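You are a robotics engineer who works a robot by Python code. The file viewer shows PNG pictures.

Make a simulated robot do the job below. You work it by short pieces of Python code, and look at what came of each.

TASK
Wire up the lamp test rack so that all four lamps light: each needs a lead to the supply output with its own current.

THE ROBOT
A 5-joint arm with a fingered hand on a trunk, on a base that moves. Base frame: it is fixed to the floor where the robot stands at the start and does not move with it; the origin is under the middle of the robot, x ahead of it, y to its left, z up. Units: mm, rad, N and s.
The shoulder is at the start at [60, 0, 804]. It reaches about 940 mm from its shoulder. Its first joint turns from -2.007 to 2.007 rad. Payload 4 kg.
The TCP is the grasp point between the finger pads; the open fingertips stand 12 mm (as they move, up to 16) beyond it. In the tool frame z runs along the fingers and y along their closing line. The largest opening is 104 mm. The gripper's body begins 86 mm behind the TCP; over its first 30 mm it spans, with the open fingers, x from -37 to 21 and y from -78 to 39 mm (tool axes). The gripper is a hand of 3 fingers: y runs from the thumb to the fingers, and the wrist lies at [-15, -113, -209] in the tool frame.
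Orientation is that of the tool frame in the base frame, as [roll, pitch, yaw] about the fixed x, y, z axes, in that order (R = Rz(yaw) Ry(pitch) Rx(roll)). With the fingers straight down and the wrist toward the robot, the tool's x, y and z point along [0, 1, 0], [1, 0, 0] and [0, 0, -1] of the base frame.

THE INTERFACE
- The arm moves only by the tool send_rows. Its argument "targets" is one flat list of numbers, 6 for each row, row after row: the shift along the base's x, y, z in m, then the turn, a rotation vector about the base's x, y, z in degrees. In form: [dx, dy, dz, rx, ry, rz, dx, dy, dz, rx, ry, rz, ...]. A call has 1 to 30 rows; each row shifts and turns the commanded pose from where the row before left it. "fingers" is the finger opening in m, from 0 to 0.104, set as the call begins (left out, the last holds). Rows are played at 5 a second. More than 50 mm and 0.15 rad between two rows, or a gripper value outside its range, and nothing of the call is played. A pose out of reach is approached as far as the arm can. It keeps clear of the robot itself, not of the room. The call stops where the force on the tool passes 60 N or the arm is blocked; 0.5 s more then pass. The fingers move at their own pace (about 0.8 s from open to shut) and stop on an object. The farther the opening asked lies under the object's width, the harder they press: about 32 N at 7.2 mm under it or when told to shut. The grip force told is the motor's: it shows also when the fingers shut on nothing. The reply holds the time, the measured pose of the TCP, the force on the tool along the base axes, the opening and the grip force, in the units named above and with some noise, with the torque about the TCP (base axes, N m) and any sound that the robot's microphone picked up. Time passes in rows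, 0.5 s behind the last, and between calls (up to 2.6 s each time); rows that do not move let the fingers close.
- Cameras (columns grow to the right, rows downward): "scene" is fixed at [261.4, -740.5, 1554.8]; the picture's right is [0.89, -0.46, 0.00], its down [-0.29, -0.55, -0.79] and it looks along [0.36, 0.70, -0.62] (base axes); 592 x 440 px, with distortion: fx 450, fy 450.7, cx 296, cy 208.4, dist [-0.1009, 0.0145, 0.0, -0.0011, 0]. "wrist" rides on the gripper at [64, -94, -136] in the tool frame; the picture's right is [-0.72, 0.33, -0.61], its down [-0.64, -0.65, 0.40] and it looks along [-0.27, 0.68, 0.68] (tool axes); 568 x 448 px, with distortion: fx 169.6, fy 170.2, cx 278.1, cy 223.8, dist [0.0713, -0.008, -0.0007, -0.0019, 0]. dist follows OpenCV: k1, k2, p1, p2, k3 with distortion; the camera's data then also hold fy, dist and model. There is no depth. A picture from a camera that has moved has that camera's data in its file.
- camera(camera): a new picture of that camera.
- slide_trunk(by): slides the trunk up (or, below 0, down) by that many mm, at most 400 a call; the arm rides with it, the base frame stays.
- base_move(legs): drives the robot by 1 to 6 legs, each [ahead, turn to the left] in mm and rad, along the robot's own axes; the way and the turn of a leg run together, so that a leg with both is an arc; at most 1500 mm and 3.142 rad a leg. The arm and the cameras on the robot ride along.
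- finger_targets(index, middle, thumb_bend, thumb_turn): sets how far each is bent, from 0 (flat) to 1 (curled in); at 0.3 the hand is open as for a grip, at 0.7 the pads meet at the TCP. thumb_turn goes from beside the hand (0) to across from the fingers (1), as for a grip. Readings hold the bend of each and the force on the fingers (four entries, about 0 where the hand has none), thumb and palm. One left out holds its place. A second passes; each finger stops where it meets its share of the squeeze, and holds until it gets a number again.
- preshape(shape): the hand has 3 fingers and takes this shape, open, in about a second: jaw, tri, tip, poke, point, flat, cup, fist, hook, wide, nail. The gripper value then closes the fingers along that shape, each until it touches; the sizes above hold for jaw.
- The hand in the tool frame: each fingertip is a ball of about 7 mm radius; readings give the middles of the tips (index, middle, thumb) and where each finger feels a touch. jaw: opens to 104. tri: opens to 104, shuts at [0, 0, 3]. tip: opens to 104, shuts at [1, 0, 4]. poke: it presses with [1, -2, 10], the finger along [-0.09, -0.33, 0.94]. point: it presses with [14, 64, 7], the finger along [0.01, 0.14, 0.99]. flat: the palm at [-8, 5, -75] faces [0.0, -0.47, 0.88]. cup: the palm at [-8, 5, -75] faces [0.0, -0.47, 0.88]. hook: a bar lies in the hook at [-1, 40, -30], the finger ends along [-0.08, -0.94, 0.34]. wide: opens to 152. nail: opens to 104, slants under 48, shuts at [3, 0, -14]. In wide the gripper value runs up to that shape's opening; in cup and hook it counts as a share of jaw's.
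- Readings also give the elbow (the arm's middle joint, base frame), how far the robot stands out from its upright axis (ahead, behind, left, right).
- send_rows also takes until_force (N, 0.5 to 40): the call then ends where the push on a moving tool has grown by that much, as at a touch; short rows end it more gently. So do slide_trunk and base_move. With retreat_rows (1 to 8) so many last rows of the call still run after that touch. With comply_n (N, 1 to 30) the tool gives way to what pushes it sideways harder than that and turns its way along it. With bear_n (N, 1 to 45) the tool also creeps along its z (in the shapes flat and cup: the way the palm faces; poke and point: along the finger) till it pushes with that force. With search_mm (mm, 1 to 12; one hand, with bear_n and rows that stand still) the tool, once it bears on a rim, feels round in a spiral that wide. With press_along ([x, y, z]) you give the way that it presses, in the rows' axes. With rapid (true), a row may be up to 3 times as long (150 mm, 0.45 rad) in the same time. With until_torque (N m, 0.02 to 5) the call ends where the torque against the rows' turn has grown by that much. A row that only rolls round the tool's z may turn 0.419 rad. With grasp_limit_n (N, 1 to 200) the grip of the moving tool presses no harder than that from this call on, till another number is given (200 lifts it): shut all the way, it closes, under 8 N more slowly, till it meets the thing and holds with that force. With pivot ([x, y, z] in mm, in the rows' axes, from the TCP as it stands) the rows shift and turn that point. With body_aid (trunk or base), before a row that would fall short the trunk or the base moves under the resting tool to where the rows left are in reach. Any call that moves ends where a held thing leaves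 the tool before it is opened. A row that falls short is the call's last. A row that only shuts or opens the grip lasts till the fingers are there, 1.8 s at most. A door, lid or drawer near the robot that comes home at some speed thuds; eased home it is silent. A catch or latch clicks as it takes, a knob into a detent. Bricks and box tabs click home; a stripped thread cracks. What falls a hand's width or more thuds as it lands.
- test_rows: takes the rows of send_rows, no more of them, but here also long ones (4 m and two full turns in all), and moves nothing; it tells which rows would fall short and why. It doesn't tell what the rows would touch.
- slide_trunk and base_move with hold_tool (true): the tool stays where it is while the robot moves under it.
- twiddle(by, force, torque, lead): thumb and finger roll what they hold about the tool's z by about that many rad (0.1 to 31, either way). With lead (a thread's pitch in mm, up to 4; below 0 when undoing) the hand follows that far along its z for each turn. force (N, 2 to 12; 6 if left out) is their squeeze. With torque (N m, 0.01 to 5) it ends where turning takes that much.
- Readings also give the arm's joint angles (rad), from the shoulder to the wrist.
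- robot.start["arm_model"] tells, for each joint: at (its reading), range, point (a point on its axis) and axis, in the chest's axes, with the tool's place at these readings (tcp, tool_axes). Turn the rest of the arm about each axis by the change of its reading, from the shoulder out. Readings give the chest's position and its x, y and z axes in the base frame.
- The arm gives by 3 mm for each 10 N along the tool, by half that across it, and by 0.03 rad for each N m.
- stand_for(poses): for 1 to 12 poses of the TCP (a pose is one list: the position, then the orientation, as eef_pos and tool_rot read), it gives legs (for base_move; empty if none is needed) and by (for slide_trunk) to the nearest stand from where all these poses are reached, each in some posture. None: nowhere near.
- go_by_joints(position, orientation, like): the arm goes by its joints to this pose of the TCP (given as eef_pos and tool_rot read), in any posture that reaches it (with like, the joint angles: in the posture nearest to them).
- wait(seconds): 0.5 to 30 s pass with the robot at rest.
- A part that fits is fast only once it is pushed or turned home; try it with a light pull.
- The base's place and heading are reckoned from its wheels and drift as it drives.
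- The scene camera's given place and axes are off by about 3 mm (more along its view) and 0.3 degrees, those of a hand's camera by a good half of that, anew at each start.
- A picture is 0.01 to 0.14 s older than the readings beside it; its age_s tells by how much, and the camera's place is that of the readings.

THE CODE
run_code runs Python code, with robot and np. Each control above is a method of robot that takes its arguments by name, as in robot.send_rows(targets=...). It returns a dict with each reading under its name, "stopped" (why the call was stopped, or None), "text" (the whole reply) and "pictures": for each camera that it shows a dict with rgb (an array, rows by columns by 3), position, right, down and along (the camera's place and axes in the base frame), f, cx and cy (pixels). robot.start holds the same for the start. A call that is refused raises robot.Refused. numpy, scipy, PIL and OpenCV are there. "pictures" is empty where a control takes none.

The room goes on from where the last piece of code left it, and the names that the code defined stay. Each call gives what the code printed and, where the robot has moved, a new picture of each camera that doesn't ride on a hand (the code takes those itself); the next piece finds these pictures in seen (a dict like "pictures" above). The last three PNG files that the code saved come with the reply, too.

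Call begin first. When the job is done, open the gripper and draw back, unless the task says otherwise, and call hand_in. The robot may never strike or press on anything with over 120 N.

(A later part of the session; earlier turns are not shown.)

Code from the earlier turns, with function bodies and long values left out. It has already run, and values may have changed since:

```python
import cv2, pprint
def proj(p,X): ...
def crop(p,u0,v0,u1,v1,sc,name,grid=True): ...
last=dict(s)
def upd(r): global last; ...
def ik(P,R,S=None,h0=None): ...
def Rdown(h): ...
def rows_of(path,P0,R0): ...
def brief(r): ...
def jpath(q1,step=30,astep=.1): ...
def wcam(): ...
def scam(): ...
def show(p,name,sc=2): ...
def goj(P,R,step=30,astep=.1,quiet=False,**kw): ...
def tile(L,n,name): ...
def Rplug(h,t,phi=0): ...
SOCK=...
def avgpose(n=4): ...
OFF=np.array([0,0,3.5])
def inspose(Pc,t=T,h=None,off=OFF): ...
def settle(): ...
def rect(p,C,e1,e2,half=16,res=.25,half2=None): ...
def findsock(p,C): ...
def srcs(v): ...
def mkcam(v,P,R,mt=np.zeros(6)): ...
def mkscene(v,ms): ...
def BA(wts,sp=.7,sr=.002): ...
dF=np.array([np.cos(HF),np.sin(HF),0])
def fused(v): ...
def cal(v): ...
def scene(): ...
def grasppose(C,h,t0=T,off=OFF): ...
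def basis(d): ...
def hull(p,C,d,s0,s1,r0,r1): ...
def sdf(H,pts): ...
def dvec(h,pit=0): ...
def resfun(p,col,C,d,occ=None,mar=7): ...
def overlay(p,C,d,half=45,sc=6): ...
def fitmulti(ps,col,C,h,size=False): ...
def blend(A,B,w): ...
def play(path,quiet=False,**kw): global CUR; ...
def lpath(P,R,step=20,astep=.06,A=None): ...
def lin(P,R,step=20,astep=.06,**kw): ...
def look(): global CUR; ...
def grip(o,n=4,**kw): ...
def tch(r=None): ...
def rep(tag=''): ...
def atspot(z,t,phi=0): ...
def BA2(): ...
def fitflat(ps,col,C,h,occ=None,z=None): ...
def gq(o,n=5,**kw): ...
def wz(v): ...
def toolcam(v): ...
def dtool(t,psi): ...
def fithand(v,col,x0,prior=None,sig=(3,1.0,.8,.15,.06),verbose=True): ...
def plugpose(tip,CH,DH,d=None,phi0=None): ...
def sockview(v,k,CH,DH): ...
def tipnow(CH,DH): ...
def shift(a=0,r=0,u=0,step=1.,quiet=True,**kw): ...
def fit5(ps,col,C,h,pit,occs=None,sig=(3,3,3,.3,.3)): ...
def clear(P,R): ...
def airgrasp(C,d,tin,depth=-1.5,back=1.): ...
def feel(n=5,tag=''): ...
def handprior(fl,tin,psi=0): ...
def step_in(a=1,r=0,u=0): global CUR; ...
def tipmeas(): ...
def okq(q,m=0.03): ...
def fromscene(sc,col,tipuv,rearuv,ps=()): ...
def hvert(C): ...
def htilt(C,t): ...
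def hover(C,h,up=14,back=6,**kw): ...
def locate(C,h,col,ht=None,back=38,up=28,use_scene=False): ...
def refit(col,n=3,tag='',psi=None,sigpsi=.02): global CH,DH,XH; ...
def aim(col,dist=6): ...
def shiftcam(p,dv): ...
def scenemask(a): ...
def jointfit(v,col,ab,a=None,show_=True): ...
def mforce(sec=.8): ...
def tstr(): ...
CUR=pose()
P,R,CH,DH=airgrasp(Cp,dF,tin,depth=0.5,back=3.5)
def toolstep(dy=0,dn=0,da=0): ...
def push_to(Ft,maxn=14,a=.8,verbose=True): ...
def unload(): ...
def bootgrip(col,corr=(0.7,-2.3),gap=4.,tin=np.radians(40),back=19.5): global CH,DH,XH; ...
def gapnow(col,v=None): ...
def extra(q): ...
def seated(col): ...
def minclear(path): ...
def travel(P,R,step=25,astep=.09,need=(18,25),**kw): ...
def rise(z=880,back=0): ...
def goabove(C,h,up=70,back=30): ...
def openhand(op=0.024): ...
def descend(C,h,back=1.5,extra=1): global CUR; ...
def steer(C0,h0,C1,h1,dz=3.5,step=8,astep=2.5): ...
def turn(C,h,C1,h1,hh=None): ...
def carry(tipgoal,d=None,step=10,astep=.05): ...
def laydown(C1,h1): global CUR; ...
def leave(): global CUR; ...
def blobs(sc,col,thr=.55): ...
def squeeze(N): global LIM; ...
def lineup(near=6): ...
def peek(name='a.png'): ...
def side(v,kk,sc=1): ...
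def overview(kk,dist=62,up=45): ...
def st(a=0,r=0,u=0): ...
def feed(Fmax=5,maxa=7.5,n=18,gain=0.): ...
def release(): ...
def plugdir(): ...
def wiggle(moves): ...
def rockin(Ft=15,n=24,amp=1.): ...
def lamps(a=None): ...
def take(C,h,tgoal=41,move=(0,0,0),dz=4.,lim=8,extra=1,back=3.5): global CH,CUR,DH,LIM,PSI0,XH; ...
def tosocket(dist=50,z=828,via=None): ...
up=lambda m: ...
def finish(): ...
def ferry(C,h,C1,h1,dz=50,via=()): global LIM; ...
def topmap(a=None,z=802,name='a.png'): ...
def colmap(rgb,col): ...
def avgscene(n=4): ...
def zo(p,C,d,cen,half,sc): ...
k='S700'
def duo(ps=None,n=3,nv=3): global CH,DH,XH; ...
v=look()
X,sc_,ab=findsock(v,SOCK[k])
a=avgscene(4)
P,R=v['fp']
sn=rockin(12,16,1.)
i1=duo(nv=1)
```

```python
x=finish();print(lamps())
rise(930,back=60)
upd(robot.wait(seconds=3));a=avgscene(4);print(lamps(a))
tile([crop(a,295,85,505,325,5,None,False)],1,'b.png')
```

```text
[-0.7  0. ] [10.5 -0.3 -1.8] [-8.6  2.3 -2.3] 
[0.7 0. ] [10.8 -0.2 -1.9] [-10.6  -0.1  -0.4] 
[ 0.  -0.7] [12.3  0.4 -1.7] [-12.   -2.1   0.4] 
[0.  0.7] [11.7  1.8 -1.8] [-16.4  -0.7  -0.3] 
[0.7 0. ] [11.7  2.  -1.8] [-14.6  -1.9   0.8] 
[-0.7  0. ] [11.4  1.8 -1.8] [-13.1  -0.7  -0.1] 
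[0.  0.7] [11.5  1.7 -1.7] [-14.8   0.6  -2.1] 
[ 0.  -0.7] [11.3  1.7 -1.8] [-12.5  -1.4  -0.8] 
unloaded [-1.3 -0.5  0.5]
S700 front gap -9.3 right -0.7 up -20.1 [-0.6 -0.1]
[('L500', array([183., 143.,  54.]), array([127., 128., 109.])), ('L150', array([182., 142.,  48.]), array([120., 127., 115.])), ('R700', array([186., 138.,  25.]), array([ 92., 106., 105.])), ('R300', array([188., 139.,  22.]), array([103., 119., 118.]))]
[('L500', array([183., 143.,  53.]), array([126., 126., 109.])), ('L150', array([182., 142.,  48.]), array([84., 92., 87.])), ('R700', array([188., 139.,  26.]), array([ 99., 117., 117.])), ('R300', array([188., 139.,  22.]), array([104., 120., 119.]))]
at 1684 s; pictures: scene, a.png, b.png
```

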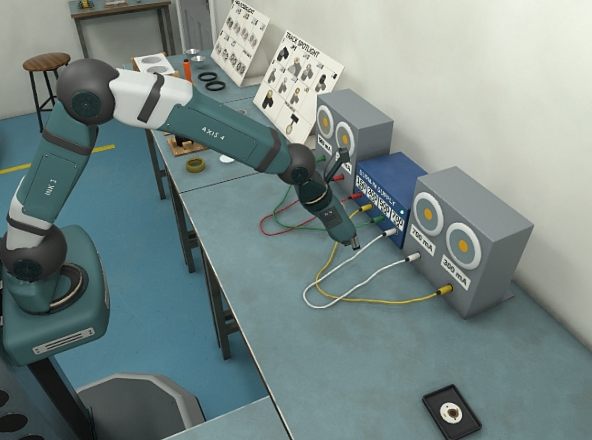

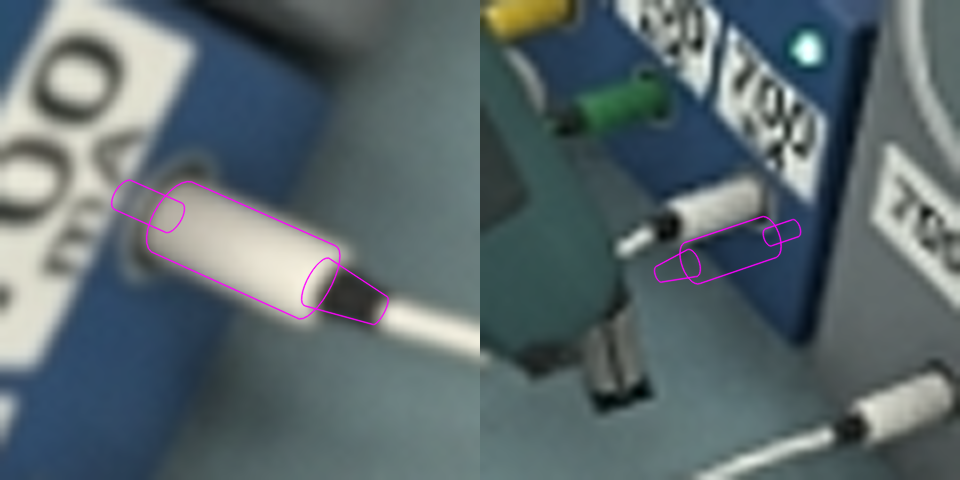

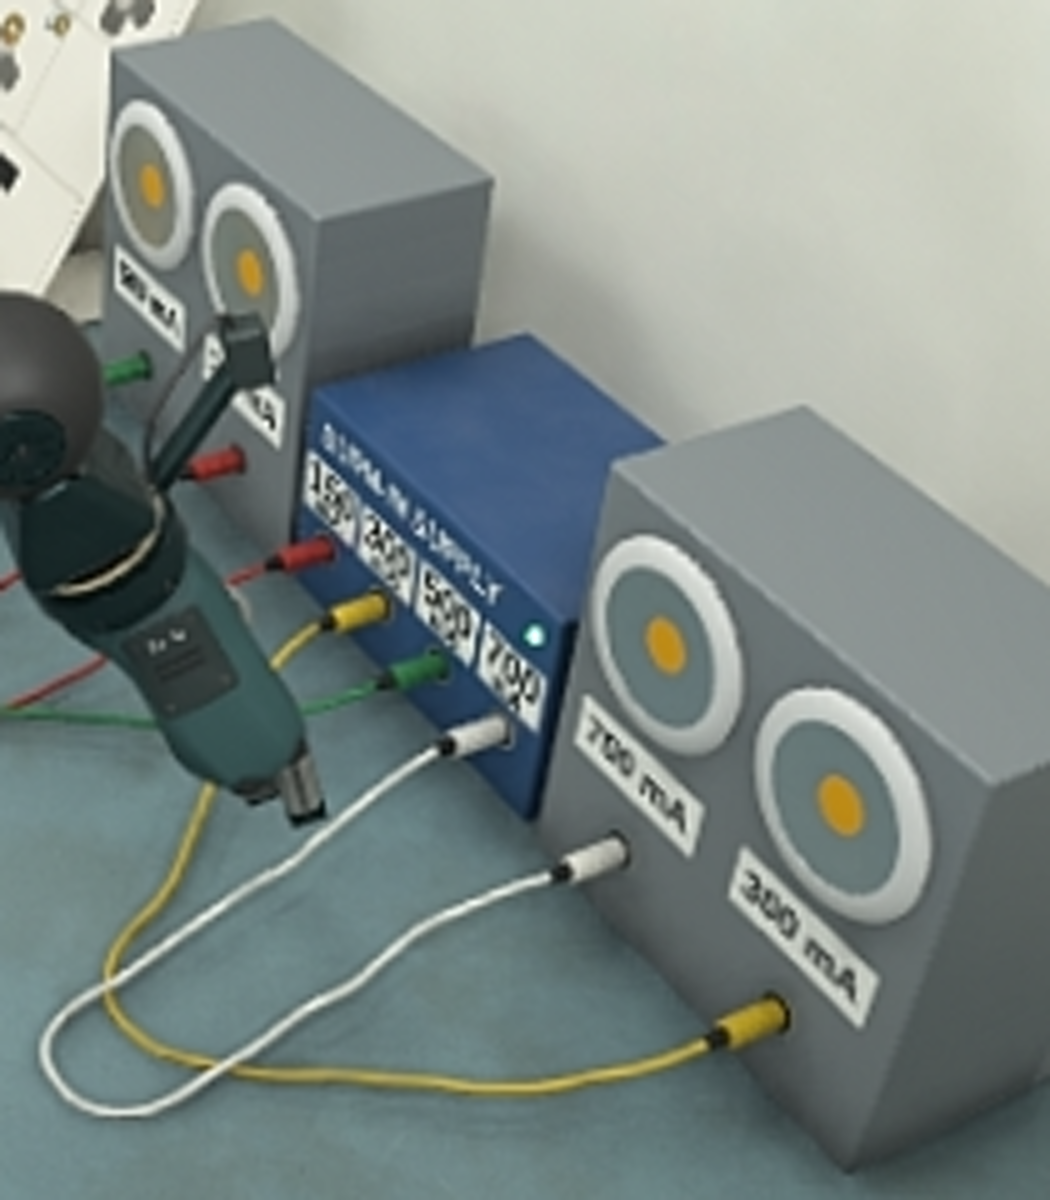

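```python
a0=robot.start['pictures']['scene'];print(lamps(a0));print(lamps(a))
print(robot.start['text'][:3000])
P,R=inspose(SOCK['S300']-210*dF+[0,-30,90],t=np.radians(45),off=OFF);print(ik(P,R),minclear(lpath(P,R,25,.09)))
tile([crop(a0,295,85,505,325,4,None,False),crop(a,295,85,505,325,4,None,False)],2,'b.png')
```

```text
[('L500', array([185., 145.,  54.]), array([128., 128., 109.])), ('L150', array([185., 144.,  49.]), array([122., 130., 118.])), ('R700', array([193., 143.,  27.]), array([102., 121., 122.])), ('R300', array([192., 141.,  23.]), array([103., 124., 125.]))]
[('L500', array([183., 143.,  53.]), array([126., 126., 109.])), ('L150', array([182., 142.,  48.]), array([84., 92., 87.])), ('R700', array([188., 139.,  26.]), array([ 99., 117., 117.])), ('R300', array([188., 139.,  22.]), array([104., 120., 119.]))]
time_s: 0.0
eef_pos: [176.3, -249.0, 1202.4]
tool_rot: [-3.141, -0.005, 0.376]
contact_force: [-0.5, -0.1, 0.2]
torque: [0.01, -0.02, -0.01]
opening: 103.5
finger_force: 0.0
shape: jaw
bend: [0.3, 0.3, 0.3, 0.97]
finger forces: [0.0, 0.0, 0.1, 0.0, 0.1, 0.0]
fingertips: [[6.0, 57.9, 3.0], [-11.1, 59.5, 4.0], [-0.4, -59.2, 1.9]]
joint angles: [1.189, -0.311, 0.0, 1.112, 0.0, 1.693, 0.01]
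elbow: [33.4, 63.6, 1140.1]
trunk travel left (down, up): [-317.0, 673.0]
robot x, y, heading: [0.0, -0.3, 0.002]
stands out: [286.0, 286.0, 326.0, 327.0]
chest position: [0.0, 1.5, 804.2]
chest axes: [[1.0, 0.0, 0.0], [0.0, 1.0, -0.0001], [0.0, 0.0001, 1.0]]
[0.099 0.238 0.    2.1   0.    0.202 2.037] (104, 153)
at 1684 s; pictures: b.png
```

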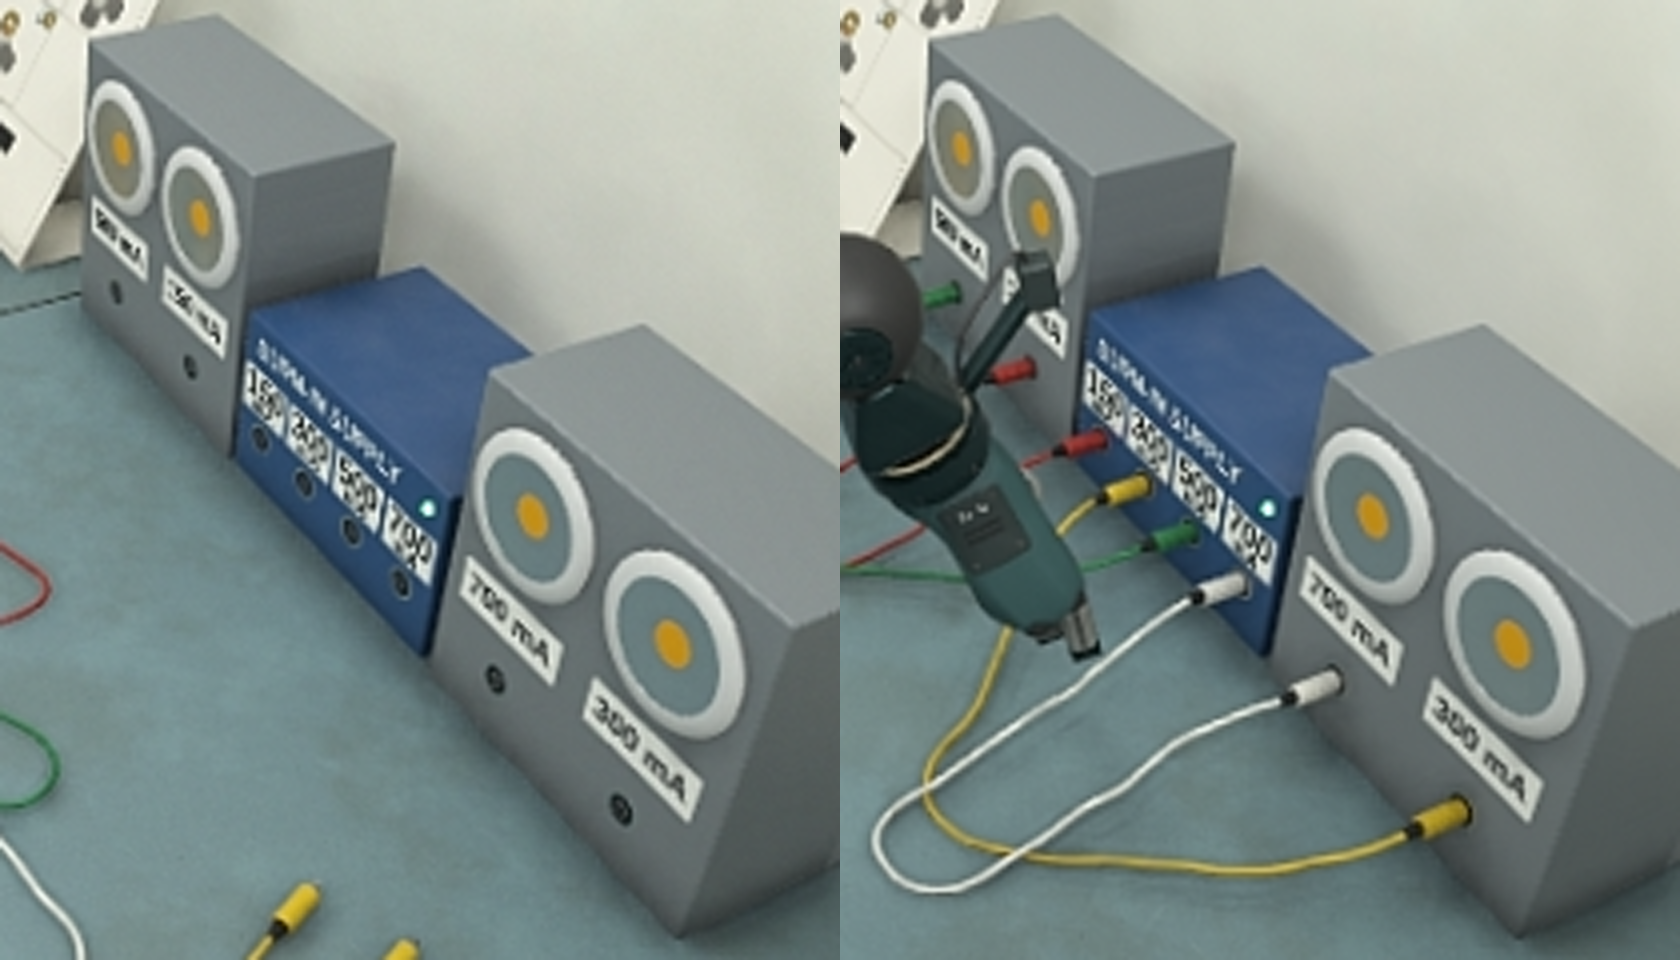

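```python
P,R=inspose(SOCK['S300']-170*dF+[0,-30,60],t=np.radians(50),off=OFF);print(ik(P,R),minclear(lpath(P,R,25,.09)))
travel(P,R);v=look()
tile([cv2.resize(v['rgb'],None,fx=3,fy=3,interpolation=cv2.INTER_CUBIC)],1,'a.png')
```

```text
[0.09  0.385 0.    2.023 0.    0.074 2.125] (71, 145)
at 1686 s; pictures: scene, a.png
```

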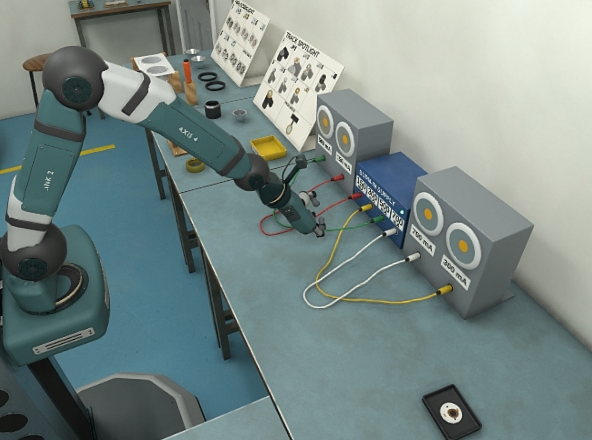

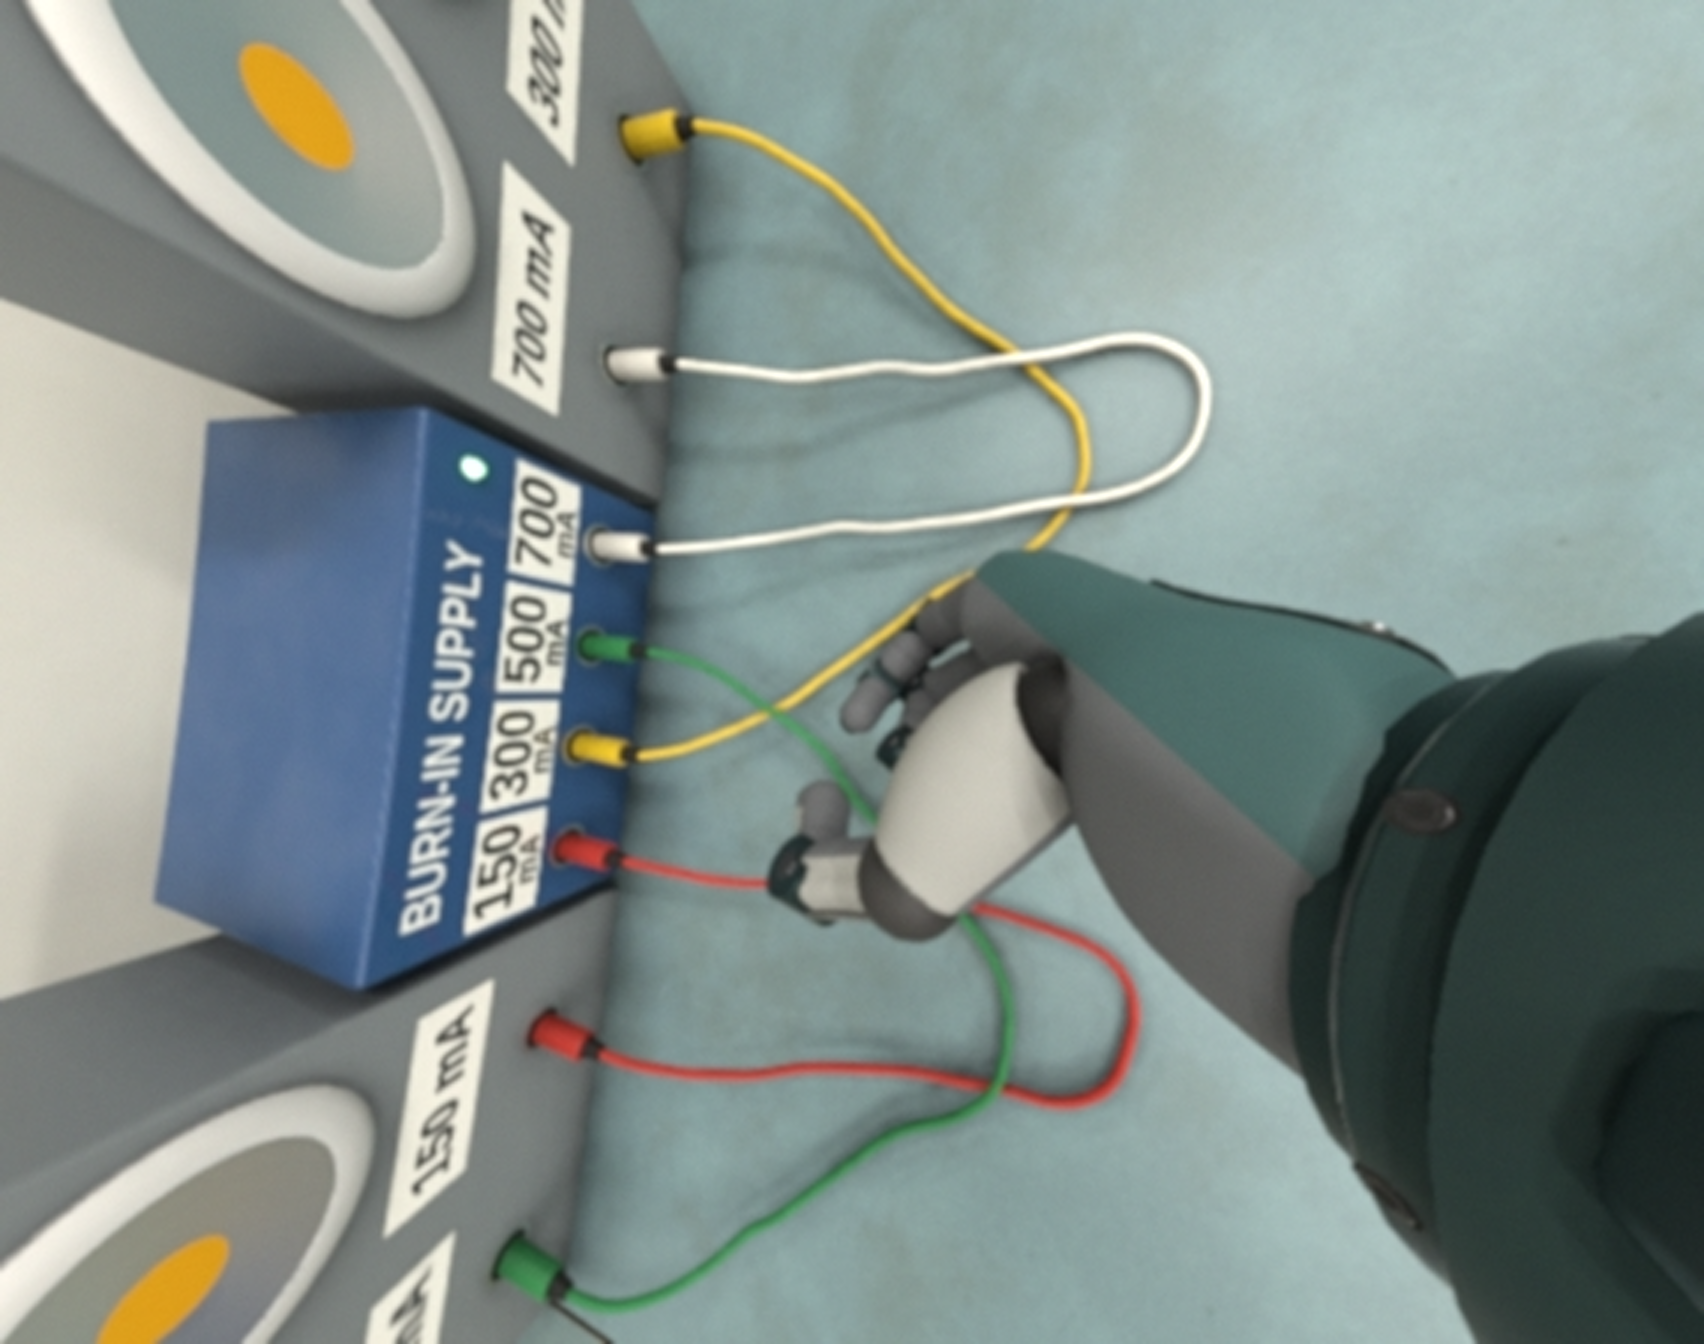

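```python
def closeview(kk,n=3):
    P,R=inspose(SOCK[kk]-62*dF+[0,0,32],t=np.radians(18),off=OFF)
    travel(P,R,need=(15,12));upd(robot.wait(seconds=1.));vs=[look() for _ in range(n)]
    return np.mean([side(v,kk) for v in vs],0).astype(np.uint8),vs[-1]
k='R700';col='w'
P,R=inspose(SOCK[k]-62*dF+[0,0,32],t=np.radians(18),off=OFF);print(clear(P,R),P+R@np.array([66,-100,-142]))
openhand()
P,R=inspose(SOCK[k]-110*dF+[0,0,60],t=np.radians(25),off=OFF);travel(P,R)
ref={};ref[k],v=closeview(k)
tile([cv2.resize(ref[k],None,fx=2,fy=2)],1,'a.png')
```

```text
bench iDIP:55 mPIP:61 itip:62 | face cam:19 itip:53 ttip:53 [ 804.848 -213.425 1050.26 ]
at 1695 s; pictures: scene, a.png
```

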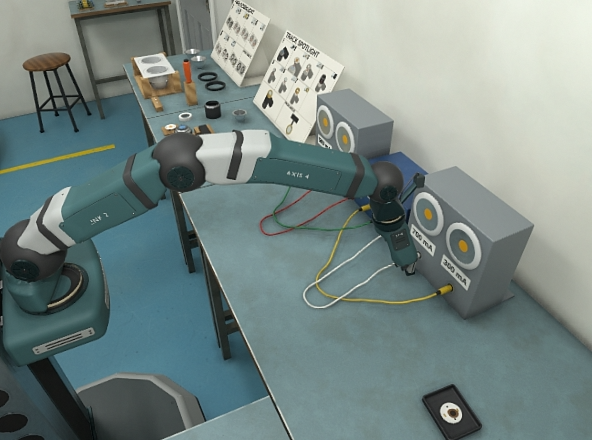

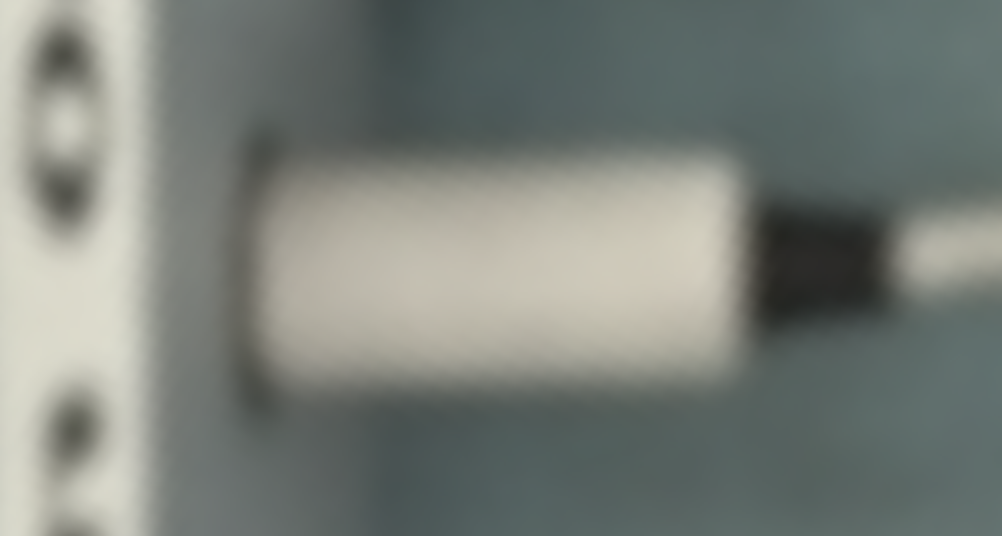

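```python
lin(*inspose(SOCK[k]-70*dF+[0,0,32],t=np.radians(36),off=OFF),step=8,quiet=True)
ims=bootgrip(col,corr=(.3,-2.6),gap=0,back=23.)
tile(ims,2,'a.png');print(clear(*CUR))
```

```text
[ 0.016  0.4   -0.5  ] None
8 touch [ 5.9  1.5 -8.7] [  1.8  -6.5 -12.9] tips [  4.6   5.8 -13.6] [  2.6 -11.6 -14.9] f [4.5 0.  2.3] F [-1.4 -1.5 -0.3] open 2.3
[-1.259  1.051  0.2  ]
bench mPIP:19 iDIP:21 iPIP:27 | face ttip:28 itip:28 tIP:31
at 1710 s; pictures: scene, a.png
```

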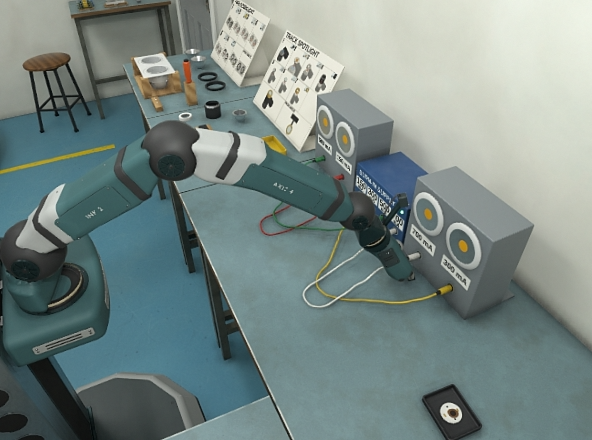

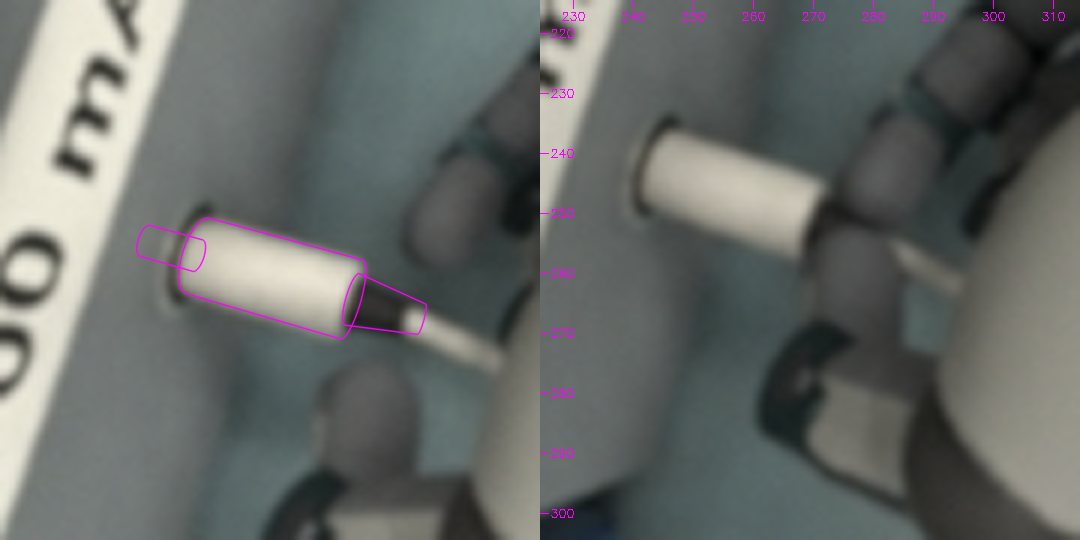

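```python
LIM=8;squeeze(8);squeeze(14)
for i in range(16):
    F=st(a=1.)
    if F[0]<-22 or abs(F[1])>8 or abs(F[2])>8: break
print(tstr(),last['finger forces'])
i1=wz(look());print(lamps())
tile([i1],1,'a.png')
```

```text
squeeze [9.0, 0.1, 0.1, 0.0, 6.6, 0.0] limit 20.5
squeeze [15.8, 0.0, 0.0, 0.1, 14.0, 0.1] limit 14.6
[10.8  0.9 -2.1] [ 8.5  1.  -1.8] [-3.4  0.7 -0.2] 
[11.8  0.9 -2.1] [ 8.6  1.  -2. ] [-6.5 -0.3  0.7] 
[12.8  0.9 -2.1] [ 8.8  1.  -1.7] [-9.7  0.8  0.4] 
[13.8  0.9 -2.1] [ 8.9  1.  -1.9] [-10.6   1.2   0.3] 
[14.8  0.9 -2.1] [10.4  0.5 -1.3] [-12.5   1.3  -0.8] 
[15.8  0.9 -2.1] [10.6  0.5 -1.5] [-13.9   2.6  -0.3] 
[16.8  0.9 -2.1] [10.8  0.4 -1.6] [-17.6   2.4  -0.1] 
[17.8  0.9 -2.1] [10.9  0.5 -1.4] [-19.6   2.1  -0.5] 
[18.8  0.9 -2.1] [10.9  0.5 -1.4] [-20.5   2.    0.2] 
[19.8  0.9 -2.1] [11.7  2.1 -1.7] [-24.2   2.1  -0.8] 
[[5.8, 2.1, -6.9], None, [5.5, -5.1, -8.8]] [33.9, 0.0, 0.0, 0.1, 18.1, 0.0]
[('L500', array([183., 144.,  54.]), array([126., 126., 109.])), ('L150', array([182., 143.,  48.]), array([120., 128., 116.])), ('R700', array([180., 132.,  23.]), array([ 97., 112., 110.])), ('R300', array([186., 137.,  20.]), array([85., 98., 96.]))]
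at 1733 s; pictures: scene, a.png
```

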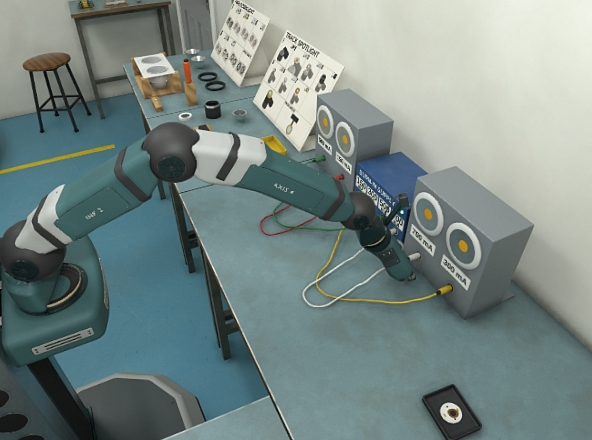

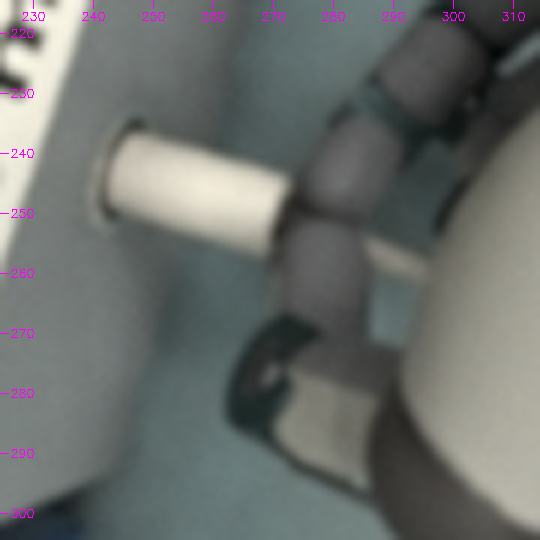

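```python
for i in range(3): F=st(a=-2.)
for i in range(9):
    F=st(a=-1.)
    if F[0]>3.5: break
unload();release()
lin(*inspose(SOCK[k]-70*dF+[0,0,32],t=np.radians(30),off=OFF),step=6,quiet=True)
after,v=closeview(k)
def prof(im): return im[im.shape[0]//2-20:im.shape[0]//2+20].astype(float).mean((0,2))
def edges(im):
    p=prof(im);g=np.gradient(cv2.GaussianBlur(p[None],(0,0),4)[0]);out=[]
    for lo,hi,sg in [(50,105,-1),(110,170,1),(330,410,-1)]:
        out.append((lo+np.argmax(sg*g[lo:hi]))*.12-15)
    return np.round(out,2)
print(edges(ref[k]),edges(after))
tile([cv2.resize(ref[k],None,fx=1.5,fy=1.5),cv2.resize(after,None,fx=1.5,fy=1.5)],1,'a.png')
```

```text
[10.   2.4 -2.2] [11.7  2.1 -1.7] [-22.    2.3   0.2] 
[ 8.   2.4 -2.2] [11.6  1.9 -1.6] [-15.7   3.6  -0.1] 
[ 6.   2.4 -2.2] [11.4  1.7 -1.4] [-8.2  2.3 -0.6] 
[ 5.   2.4 -2.2] [11.3  1.4 -1.3] [-5.8  2.1  0.1] 
[ 4.   2.4 -2.2] [11.3  1.5 -1.3] [-4.4  2.3  1.9] 
[ 3.   2.4 -2.2] [10.   1.2 -2. ] [-2.2  1.7  0.1] 
[ 2.   2.4 -2.2] [ 8.9  0.3 -0.3] [-2.5  0.6  0. ] 
[ 1.   2.4 -2.2] [ 9.1 -1.6 -1.2] [-0.5  1.1  0. ] 
[-0.   2.4 -2.2] [ 7.8 -0.5 -0.6] [0.3 1.2 0.1] 
[-1.   2.4 -2.2] [ 7.7 -1.2 -1.8] [ 3.2 -0.4 -0.3] 
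[-2.   2.4 -2.2] [ 6.7 -0.9 -0.6] [5.3 0.4 0.3] 
unloaded [ 1.9 -0.2  0. ]
[-6.36  0.6  29.52] [-6.6   0.24 29.04]
at 1759 s; pictures: scene, a.png
```

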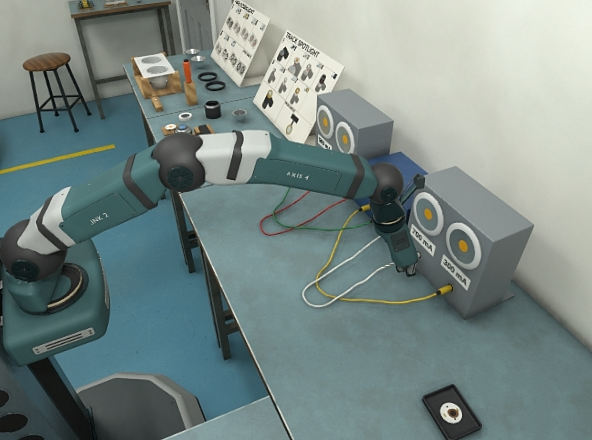

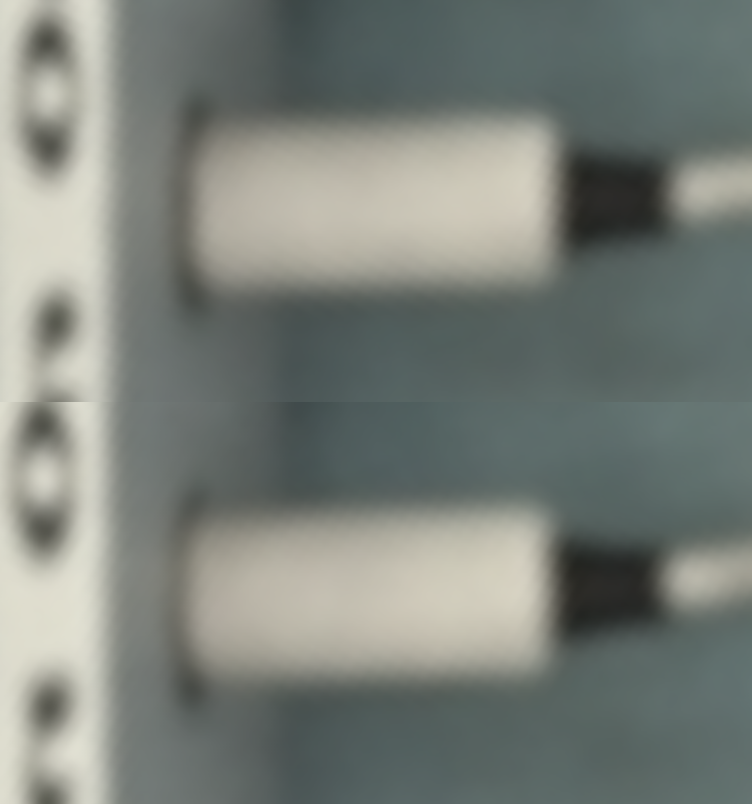

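```python
views={'R700':after};raw={'R700':v}
def hop(kk):
    rise(925,back=25)
    P,R=inspose(SOCK[kk]-87*dF+[0,0,80],t=np.radians(20),off=OFF);travel(P,R)
for kk in ['R300','S700','S500','S300','S150','L150','L500']:
    hop(kk);views[kk],raw[kk]=closeview(kk)
ims=[]
for kk in ['L500','L150','S150','S300','S500','S700','R700','R300']:
    im=cv2.resize(views[kk],None,fx=1.5,fy=1.5).copy();cv2.putText(im,kk,(300,30),0,1,(255,0,255),2)
    for x_ in (0,28): cv2.line(im,(int((x_+15)/.12*1.5),0),(int((x_+15)/.12*1.5),60),(255,0,255),1)
    ims.append(im)
tile(ims,2,'a.png')
```

```text
at 1809 s; pictures: scene, a.png
```

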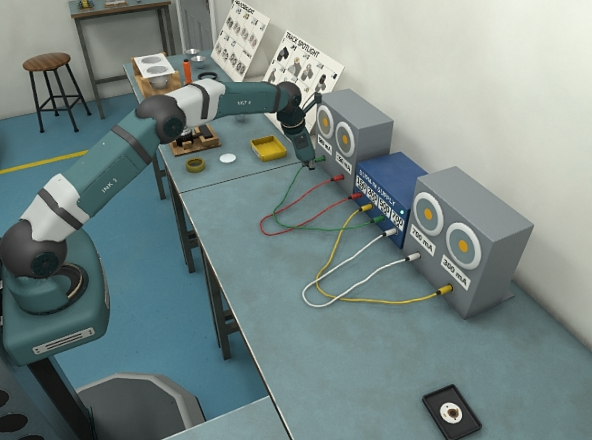

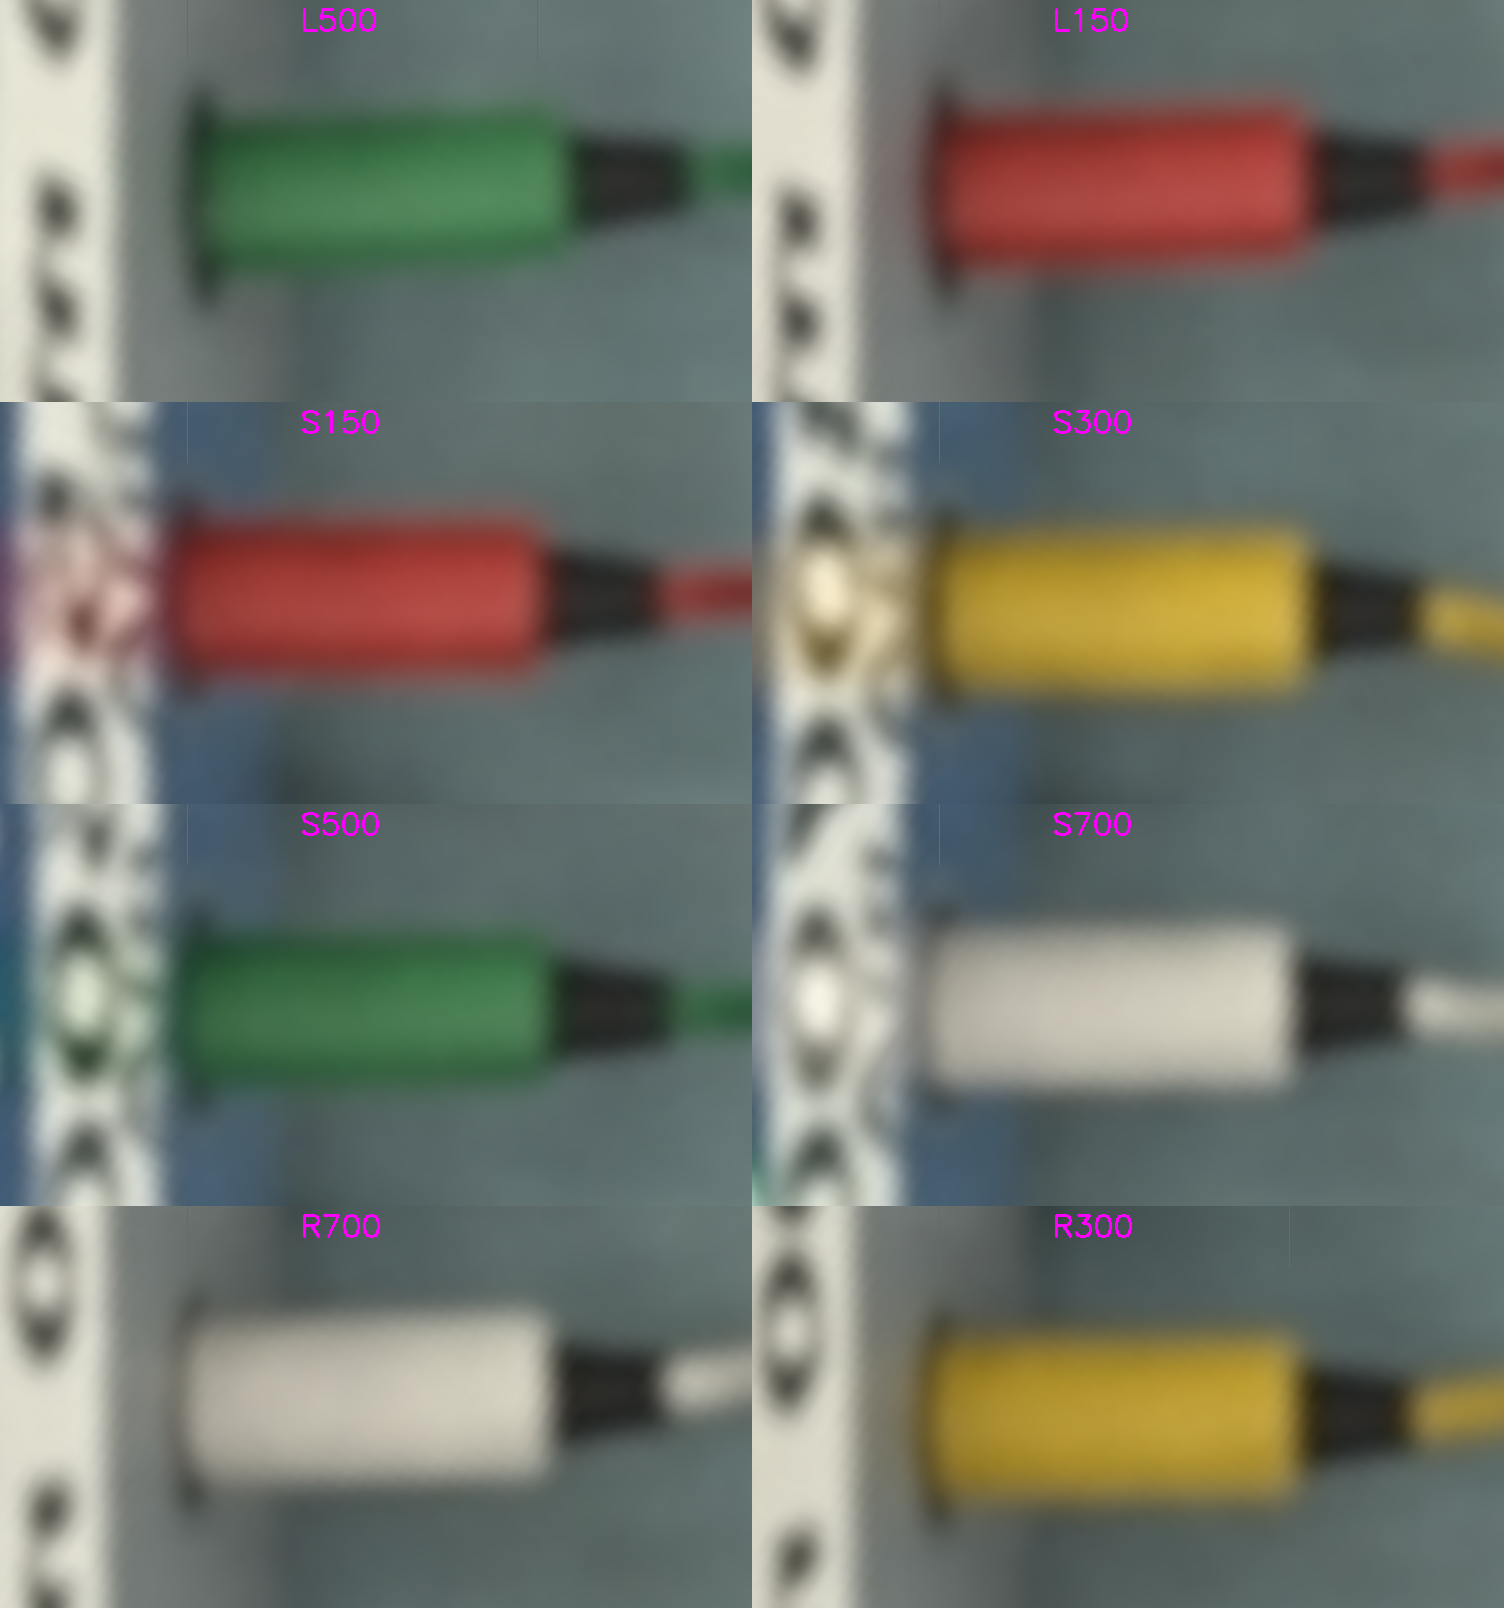

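```python
rise(950,back=40)
P,R=inspose(np.array([660,150,960.]),t=np.radians(55),off=OFF);travel(P,R);v1=look()
P,R=inspose(np.array([520,-20,1030.]),t=np.radians(55),off=OFF);print(ik(P,R));travel(P,R)
upd(robot.preshape(shape='jaw'));upd(robot.send_rows(targets=[0]*24,fingers=0.104))
upd(robot.wait(seconds=20));v2=look();a=avgscene(4)
print(lamps(a));print(last['eef_pos'],last['opening'],last['contact_force'])
tile([np.rot90(cv2.resize(x['rgb'],None,fx=2,fy=2,interpolation=cv2.INTER_CUBIC),-1).copy() for x in (v1,v2)],2,'a.png')
df=np.abs(a['rgb'].astype(int)-a0['rgb'].astype(int)).max(2)
tile([cv2.resize(x,None,fx=1.6,fy=1.6,interpolation=cv2.INTER_CUBIC) for x in (a0['rgb'],a['rgb'],np.dstack([np.clip(df*4,0,255).astype(np.uint8)]*3))],2,'b.png')
```

```text
[ 0.067 -0.3    0.     2.435  0.     0.293  2.24 ]
[('L500', array([184., 144.,  53.]), array([125., 125., 108.])), ('L150', array([183., 143.,  49.]), array([120., 127., 115.])), ('R700', array([190., 141.,  26.]), array([104., 121., 119.])), ('R300', array([190., 140.,  22.]), array([105., 122., 120.]))]
[531.6, -11.7, 1024.7] 99.3 [0.4, -1.2, 0.0]
at 1839 s; pictures: scene, a.png, b.png
```

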